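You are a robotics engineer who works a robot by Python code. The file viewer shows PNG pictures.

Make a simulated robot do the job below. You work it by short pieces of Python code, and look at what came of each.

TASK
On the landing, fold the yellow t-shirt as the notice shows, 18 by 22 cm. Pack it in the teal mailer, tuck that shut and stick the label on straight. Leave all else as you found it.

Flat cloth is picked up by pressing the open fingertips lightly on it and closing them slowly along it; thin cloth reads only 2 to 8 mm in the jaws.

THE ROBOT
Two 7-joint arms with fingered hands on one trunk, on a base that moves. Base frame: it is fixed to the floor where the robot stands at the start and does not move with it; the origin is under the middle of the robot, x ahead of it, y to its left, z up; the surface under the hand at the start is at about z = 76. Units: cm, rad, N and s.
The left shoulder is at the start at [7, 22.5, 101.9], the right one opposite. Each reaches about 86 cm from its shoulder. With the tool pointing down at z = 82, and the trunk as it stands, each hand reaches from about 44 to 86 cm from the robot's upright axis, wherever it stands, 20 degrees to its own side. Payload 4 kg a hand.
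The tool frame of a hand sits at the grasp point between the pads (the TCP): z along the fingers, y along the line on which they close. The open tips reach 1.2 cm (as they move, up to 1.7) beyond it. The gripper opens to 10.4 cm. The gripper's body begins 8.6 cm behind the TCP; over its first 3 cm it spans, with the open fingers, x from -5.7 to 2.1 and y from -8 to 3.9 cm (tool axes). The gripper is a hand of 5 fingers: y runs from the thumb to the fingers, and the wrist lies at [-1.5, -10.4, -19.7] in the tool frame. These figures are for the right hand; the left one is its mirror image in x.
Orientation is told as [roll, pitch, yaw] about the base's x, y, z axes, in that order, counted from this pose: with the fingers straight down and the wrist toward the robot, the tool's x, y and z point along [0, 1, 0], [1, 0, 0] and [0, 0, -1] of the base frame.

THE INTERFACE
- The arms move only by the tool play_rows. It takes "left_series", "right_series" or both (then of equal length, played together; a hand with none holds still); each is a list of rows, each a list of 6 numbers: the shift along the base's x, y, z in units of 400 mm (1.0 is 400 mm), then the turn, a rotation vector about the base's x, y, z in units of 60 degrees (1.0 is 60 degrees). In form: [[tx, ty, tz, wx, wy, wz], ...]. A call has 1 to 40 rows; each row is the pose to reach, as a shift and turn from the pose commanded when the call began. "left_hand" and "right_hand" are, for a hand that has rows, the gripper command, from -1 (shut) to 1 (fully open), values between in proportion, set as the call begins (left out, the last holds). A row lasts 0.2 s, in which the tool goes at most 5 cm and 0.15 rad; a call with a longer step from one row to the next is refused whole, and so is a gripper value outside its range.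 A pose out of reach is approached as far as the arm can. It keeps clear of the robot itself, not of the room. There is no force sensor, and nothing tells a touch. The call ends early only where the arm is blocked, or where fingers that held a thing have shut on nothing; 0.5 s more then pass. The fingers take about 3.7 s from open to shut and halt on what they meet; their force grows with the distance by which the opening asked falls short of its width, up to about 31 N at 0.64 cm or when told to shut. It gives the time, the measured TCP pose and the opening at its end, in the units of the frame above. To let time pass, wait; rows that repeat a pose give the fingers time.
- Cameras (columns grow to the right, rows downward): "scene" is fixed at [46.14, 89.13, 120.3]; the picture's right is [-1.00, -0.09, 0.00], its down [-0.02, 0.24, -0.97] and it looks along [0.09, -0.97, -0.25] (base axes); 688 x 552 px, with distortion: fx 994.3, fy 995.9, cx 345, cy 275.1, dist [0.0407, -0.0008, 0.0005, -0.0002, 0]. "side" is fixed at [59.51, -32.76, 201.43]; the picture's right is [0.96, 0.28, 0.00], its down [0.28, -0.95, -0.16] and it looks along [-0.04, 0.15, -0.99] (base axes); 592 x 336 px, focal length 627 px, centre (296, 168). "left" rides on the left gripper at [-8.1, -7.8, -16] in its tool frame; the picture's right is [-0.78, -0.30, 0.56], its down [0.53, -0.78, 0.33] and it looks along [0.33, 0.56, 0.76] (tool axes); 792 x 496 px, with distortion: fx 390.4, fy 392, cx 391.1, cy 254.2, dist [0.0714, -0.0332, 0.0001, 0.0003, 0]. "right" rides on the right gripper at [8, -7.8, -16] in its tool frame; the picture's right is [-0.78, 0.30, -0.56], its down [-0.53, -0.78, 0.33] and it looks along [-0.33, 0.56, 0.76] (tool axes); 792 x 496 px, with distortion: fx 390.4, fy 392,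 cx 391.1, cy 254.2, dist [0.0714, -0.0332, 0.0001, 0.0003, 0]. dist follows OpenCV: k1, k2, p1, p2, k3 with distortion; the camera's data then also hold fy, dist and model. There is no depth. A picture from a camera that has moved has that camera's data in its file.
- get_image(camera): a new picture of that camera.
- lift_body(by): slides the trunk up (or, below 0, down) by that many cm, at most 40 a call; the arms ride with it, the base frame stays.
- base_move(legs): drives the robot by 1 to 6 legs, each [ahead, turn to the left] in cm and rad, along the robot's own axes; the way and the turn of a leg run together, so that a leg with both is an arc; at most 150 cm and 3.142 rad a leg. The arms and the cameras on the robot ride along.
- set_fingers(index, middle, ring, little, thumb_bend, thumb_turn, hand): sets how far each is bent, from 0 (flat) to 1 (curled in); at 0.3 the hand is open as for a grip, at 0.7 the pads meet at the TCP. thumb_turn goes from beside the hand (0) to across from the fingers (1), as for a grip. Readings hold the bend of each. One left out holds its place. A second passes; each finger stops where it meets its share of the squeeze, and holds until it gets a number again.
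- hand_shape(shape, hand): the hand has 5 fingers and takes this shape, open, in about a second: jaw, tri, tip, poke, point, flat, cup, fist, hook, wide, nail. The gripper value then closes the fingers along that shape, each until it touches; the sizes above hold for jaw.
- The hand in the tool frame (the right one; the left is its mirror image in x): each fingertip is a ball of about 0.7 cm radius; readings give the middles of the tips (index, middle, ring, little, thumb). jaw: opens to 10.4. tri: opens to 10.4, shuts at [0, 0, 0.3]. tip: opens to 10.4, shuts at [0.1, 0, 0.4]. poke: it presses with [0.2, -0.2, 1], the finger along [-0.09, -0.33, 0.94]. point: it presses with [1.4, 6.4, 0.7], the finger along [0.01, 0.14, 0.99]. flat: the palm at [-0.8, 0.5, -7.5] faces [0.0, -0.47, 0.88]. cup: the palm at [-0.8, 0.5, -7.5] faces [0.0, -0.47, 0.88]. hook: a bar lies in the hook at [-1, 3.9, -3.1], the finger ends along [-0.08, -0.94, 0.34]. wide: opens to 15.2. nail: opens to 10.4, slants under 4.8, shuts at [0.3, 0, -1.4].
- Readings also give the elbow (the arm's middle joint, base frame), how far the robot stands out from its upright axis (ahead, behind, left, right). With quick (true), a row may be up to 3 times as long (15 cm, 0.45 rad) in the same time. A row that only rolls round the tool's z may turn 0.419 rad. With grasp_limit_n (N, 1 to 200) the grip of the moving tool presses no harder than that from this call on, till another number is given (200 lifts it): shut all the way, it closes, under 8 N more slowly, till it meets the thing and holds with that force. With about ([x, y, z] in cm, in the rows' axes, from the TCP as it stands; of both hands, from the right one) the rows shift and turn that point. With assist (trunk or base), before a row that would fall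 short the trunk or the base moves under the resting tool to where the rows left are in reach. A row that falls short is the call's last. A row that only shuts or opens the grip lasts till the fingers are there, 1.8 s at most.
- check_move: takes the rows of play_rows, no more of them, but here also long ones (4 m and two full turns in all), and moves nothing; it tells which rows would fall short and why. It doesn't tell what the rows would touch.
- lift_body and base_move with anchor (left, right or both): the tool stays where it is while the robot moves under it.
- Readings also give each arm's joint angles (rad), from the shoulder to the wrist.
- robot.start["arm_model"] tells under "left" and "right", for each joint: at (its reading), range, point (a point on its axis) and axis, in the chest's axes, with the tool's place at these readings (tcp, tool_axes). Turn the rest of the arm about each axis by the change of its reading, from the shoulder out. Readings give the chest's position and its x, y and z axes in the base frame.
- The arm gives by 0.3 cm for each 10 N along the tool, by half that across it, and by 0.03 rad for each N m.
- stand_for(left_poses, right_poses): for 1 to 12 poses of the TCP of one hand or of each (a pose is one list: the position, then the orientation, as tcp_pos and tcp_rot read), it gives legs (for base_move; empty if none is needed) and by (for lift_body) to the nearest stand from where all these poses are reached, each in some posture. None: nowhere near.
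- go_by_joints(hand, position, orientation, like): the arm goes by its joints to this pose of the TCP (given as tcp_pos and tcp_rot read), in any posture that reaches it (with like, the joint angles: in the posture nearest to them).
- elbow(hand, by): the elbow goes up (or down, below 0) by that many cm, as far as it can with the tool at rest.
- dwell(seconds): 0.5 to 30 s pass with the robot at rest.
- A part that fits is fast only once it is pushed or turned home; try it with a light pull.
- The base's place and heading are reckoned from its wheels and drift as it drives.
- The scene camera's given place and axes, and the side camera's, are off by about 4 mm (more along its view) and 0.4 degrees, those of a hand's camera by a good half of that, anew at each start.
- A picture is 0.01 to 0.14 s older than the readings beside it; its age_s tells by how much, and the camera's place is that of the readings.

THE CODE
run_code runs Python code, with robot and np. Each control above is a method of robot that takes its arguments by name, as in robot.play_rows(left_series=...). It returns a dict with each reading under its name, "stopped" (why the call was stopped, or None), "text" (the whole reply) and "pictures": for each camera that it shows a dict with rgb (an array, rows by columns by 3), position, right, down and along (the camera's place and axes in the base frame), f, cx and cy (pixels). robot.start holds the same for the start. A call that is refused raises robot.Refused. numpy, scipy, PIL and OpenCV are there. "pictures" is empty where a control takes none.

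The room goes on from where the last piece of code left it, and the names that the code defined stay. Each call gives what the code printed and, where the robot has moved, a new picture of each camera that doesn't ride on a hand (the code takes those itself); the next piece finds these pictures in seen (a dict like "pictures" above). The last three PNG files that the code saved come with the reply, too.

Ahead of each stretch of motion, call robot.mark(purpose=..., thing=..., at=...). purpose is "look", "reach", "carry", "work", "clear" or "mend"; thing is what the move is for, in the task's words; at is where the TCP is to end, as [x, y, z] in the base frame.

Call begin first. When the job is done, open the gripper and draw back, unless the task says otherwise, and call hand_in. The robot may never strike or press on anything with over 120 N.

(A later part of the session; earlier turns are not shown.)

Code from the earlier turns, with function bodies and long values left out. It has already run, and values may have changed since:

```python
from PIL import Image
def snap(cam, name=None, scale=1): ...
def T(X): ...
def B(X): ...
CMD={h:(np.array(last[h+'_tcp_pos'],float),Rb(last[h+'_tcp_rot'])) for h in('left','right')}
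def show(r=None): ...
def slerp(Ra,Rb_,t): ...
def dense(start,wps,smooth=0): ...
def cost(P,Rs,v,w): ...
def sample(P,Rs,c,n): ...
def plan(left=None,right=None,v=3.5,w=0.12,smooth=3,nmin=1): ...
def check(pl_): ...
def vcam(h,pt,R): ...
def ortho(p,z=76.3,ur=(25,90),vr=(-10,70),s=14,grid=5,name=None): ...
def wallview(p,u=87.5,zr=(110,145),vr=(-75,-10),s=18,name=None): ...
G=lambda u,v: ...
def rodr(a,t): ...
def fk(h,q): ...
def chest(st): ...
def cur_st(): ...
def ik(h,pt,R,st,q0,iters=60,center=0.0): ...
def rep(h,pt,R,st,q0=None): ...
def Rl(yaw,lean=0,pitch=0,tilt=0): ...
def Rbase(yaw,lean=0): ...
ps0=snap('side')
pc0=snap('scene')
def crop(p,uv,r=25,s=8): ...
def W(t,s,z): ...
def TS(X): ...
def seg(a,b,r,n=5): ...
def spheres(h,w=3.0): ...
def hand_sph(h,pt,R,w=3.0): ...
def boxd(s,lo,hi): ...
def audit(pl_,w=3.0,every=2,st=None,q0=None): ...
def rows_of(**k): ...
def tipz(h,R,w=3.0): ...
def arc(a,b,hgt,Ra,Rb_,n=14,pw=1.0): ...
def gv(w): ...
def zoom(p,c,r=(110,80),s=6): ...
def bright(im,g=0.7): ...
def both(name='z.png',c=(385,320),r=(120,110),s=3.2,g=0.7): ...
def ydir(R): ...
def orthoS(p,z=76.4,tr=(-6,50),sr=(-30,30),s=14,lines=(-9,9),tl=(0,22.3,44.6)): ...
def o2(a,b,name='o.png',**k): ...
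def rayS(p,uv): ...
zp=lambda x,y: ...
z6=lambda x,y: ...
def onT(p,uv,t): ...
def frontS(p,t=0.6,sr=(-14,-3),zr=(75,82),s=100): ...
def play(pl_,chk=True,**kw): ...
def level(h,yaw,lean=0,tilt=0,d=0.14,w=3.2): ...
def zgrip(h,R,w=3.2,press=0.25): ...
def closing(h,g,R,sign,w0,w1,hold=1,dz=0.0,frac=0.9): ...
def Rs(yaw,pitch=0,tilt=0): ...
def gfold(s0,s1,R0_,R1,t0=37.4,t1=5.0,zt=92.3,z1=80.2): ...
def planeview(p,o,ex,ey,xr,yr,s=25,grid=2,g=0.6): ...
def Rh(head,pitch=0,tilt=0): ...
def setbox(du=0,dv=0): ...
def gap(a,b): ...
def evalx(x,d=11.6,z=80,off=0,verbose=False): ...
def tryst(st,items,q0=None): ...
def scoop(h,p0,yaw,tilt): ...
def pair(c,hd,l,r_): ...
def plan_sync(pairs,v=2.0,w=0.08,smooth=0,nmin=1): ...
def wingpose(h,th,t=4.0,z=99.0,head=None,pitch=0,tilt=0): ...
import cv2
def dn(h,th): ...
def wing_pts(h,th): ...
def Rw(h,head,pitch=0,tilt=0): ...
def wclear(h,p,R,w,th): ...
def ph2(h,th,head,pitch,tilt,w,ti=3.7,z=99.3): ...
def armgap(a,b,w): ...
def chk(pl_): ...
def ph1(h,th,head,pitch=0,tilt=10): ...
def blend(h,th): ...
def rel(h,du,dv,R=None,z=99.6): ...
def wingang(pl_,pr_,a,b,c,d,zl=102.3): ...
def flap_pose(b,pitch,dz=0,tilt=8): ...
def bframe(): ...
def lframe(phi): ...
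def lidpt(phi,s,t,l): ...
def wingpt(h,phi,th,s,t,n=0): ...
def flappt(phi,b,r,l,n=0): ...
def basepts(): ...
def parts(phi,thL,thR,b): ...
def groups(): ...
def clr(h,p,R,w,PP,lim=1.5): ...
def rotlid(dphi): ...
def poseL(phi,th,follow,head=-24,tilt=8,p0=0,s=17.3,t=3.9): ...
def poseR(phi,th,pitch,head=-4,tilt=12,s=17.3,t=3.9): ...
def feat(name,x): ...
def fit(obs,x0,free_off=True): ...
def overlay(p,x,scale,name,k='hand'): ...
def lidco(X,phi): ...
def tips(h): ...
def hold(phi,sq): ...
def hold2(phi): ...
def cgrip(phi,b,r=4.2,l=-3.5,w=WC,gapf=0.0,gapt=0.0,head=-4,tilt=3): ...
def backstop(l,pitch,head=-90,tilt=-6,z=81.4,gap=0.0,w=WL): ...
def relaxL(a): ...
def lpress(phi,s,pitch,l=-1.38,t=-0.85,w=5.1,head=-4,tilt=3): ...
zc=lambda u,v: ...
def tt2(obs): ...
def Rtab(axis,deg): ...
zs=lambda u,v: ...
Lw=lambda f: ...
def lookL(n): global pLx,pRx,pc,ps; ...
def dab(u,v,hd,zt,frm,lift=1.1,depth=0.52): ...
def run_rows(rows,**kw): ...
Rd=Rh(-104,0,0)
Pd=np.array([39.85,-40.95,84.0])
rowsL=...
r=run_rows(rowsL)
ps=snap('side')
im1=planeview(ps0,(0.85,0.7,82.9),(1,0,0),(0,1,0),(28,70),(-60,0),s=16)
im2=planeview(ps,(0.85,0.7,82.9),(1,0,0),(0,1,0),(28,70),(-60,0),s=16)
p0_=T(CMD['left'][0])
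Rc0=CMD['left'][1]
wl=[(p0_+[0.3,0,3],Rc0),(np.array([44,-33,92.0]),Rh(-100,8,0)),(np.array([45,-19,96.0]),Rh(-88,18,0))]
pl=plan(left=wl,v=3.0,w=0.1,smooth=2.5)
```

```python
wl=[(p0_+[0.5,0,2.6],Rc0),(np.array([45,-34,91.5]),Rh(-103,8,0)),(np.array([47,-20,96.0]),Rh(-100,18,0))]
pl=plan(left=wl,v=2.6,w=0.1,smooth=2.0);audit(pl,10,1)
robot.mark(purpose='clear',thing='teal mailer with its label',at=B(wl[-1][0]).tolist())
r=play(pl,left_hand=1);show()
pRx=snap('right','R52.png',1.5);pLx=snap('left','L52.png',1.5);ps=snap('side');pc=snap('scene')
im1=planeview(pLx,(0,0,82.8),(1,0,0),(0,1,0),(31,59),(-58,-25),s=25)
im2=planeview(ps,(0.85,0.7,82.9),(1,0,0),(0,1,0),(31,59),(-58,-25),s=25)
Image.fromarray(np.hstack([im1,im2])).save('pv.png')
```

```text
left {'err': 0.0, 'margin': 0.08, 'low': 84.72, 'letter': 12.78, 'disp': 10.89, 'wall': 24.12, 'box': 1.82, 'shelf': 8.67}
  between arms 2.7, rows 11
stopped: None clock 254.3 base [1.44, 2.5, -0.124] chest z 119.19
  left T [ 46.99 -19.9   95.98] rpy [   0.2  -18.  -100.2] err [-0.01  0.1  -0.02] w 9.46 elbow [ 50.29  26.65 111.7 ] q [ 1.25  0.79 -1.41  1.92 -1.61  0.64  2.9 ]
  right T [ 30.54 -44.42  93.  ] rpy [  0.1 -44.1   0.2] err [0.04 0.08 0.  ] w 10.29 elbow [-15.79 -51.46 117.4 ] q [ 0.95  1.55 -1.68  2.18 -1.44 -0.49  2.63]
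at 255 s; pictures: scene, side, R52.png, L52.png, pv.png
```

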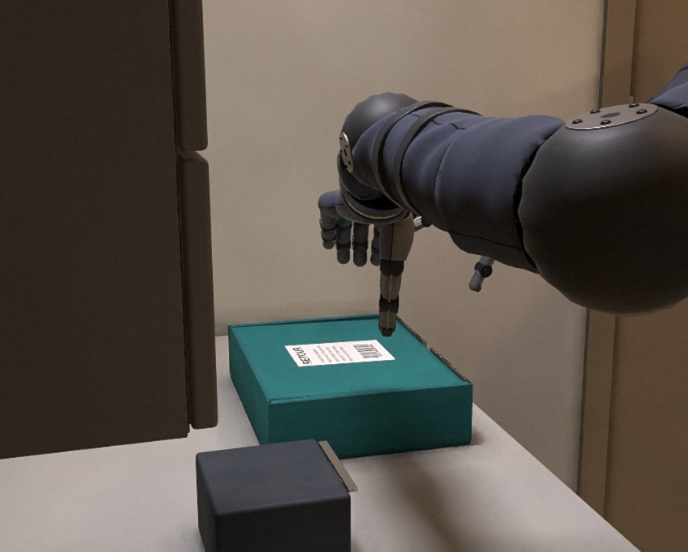

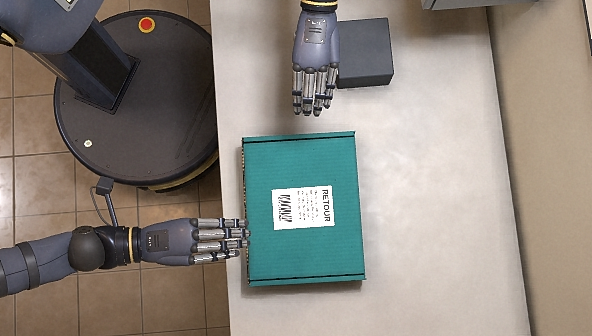

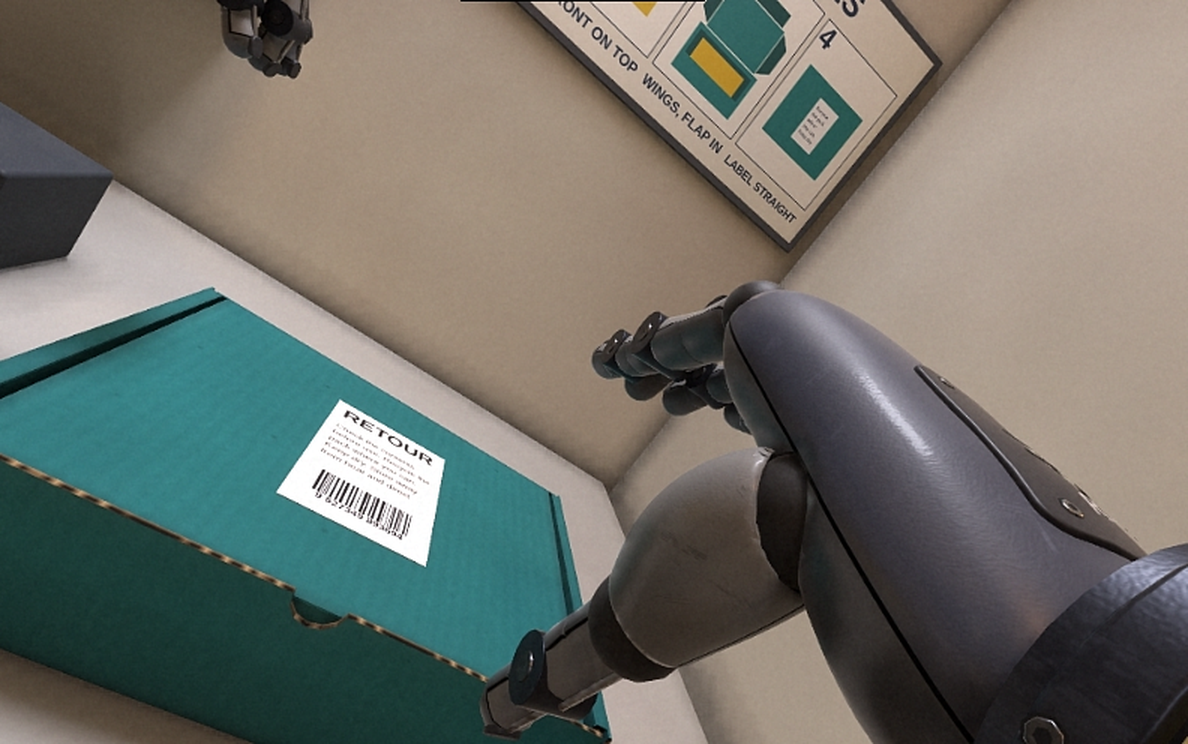

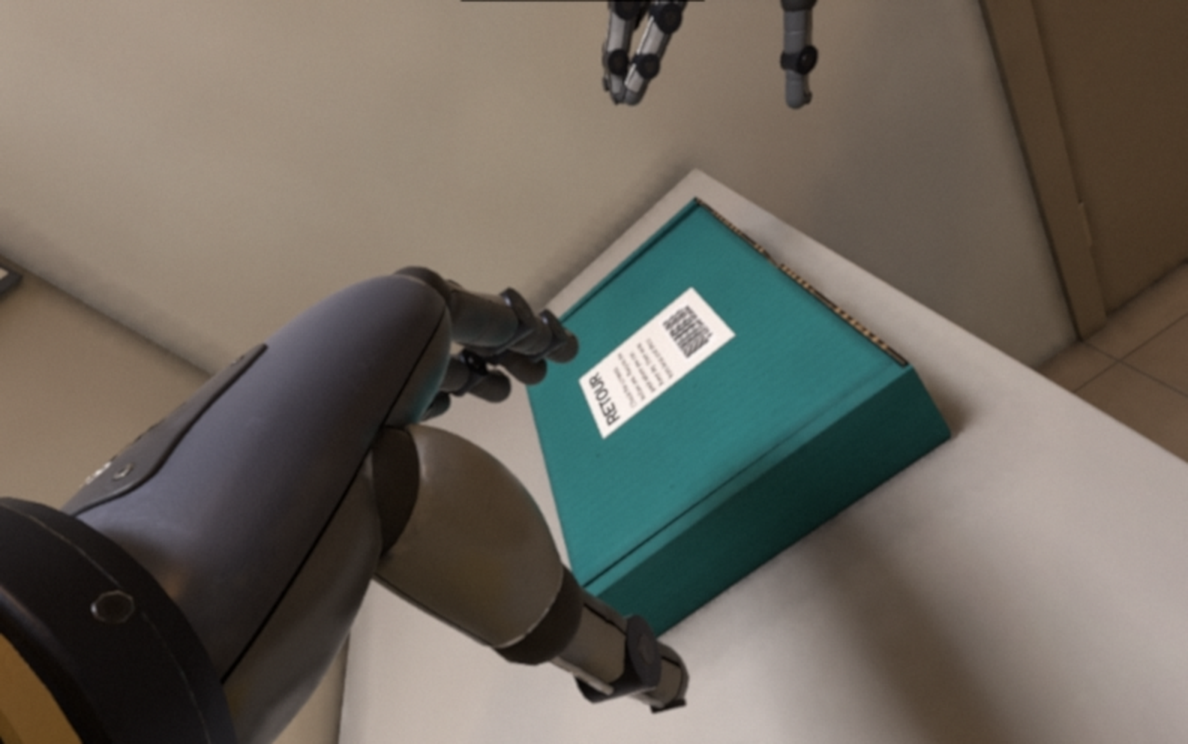

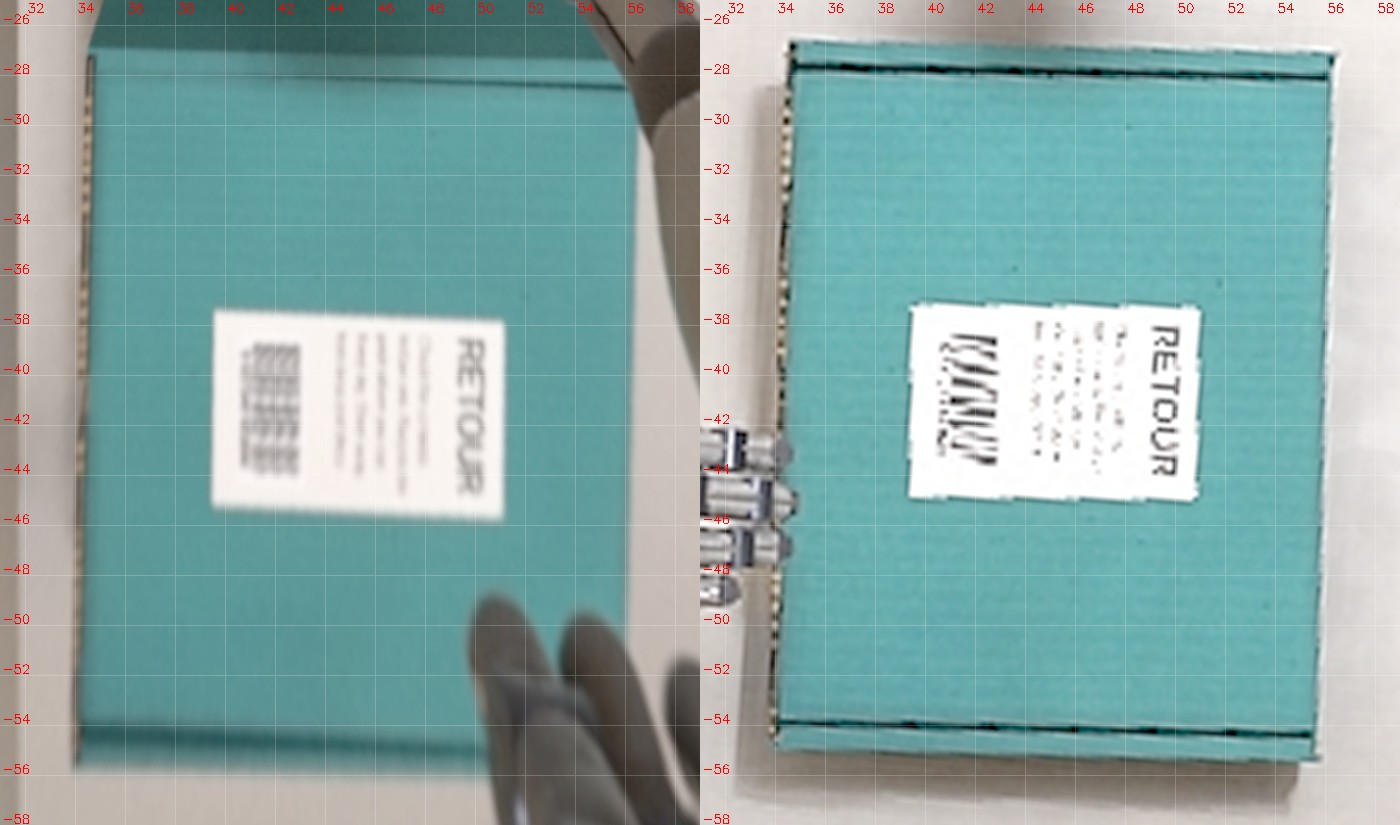

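```python
im=cv2.cvtColor(im2,cv2.COLOR_RGB2HSV)
pv=planeview(ps,(0.85,0.7,82.9),(1,0,0),(0,1,0),(31,59),(-58,-25),s=25,grid=1000,g=1.0).astype(int)
teal=((pv[...,1]-pv[...,0])>35).astype(np.uint8)
teal=cv2.morphologyEx(teal,cv2.MORPH_CLOSE,np.ones((13,13),np.uint8))
def edge(mask,xs,top):
    ys=[(np.where(mask[:,x])[0].min() if top else np.where(mask[:,x])[0].max()) for x in xs];k=np.polyfit(xs,ys,1);return -np.degrees(np.arctan(k[0])),-25-np.mean(ys)/25
print('box edges',edge(teal,np.arange(120,580),True),edge(teal,np.arange(120,580),False))
wh=np.zeros(teal.shape,np.uint8);wh[270:540,190:520]=(pv[270:540,190:520,0]>170)
print('label edges',edge(wh,np.arange(225,485),True),edge(wh,np.arange(225,485),False))
xs=np.where(wh.sum(0)>60)[0];print('label u',31+xs.min()/25,31+xs.max()/25)
Image.fromarray(np.hstack([pc0['rgb'],pc['rgb']])).save('cmp1.png');Image.fromarray(np.hstack([ps0['rgb'],ps['rgb']])).save('cmp2.png');print(tips('left').round(1),tips('right').round(1))
```

```text
box edges (np.float64(-1.2506312895828644), np.float64(-26.930695652173913)) (np.float64(-1.5070324774703874), np.float64(-55.11026086956522))
label edges (np.float64(-0.5720996740543737), np.float64(-37.26769230769231)) (np.float64(-0.6242594732841982), np.float64(-44.861384615384615))
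label u 39.44 50.879999999999995
[[ 45.4 -25.3  97.5]
 [ 47.1 -25.7  97.5]
 [ 48.7 -26.   97.8]
 [ 50.3 -25.4  99.4]
 [ 48.  -14.4  94.1]] [[ 34.8 -43.8  96.8]
 [ 35.  -45.4  96.9]
 [ 34.8 -47.1  97.2]
 [ 33.3 -48.7  98.2]
 [ 26.4 -44.4  88.7]]
at 255 s; pictures: cmp1.png, cmp2.png
```

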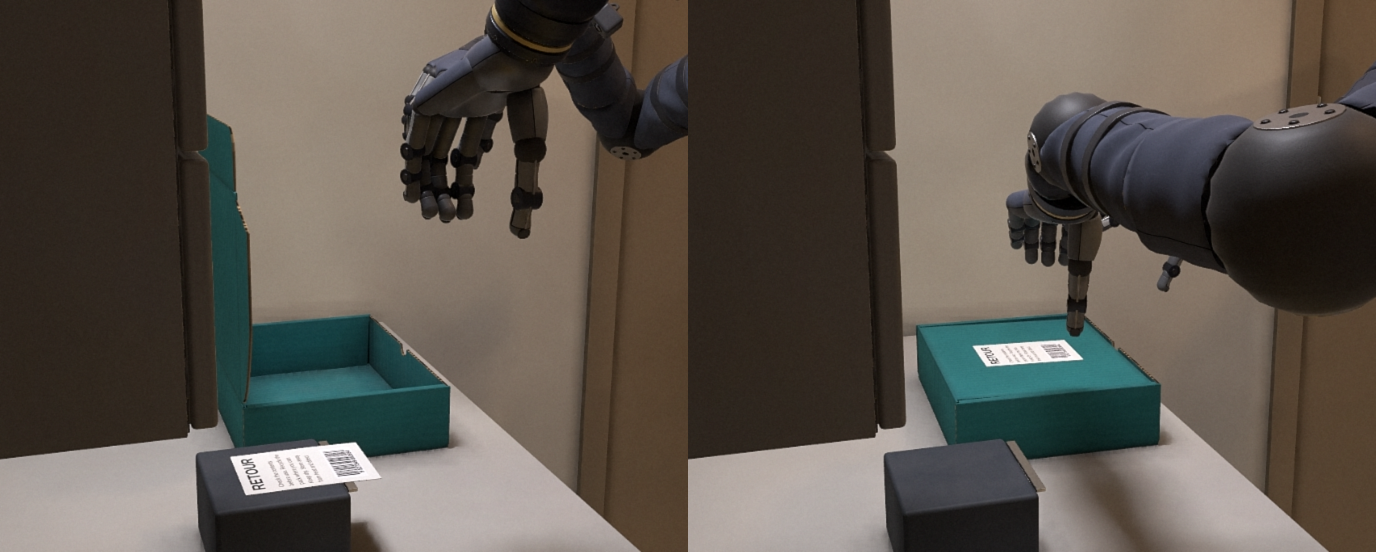

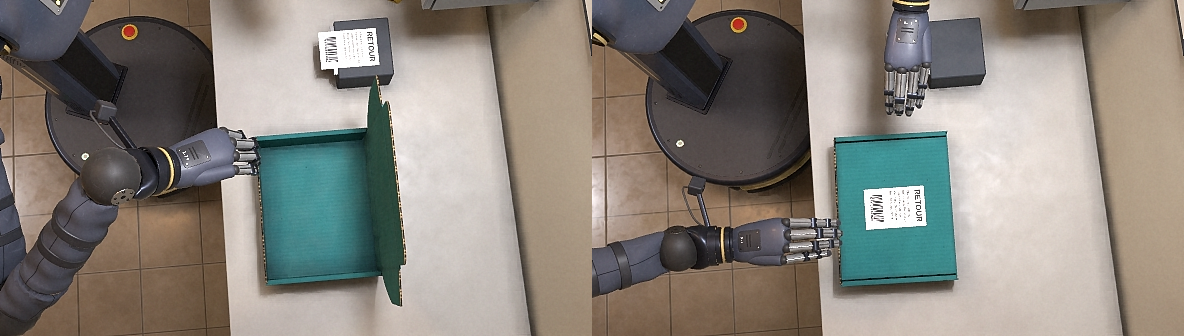

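Request:
hand_in()

```text
Handed in.
```

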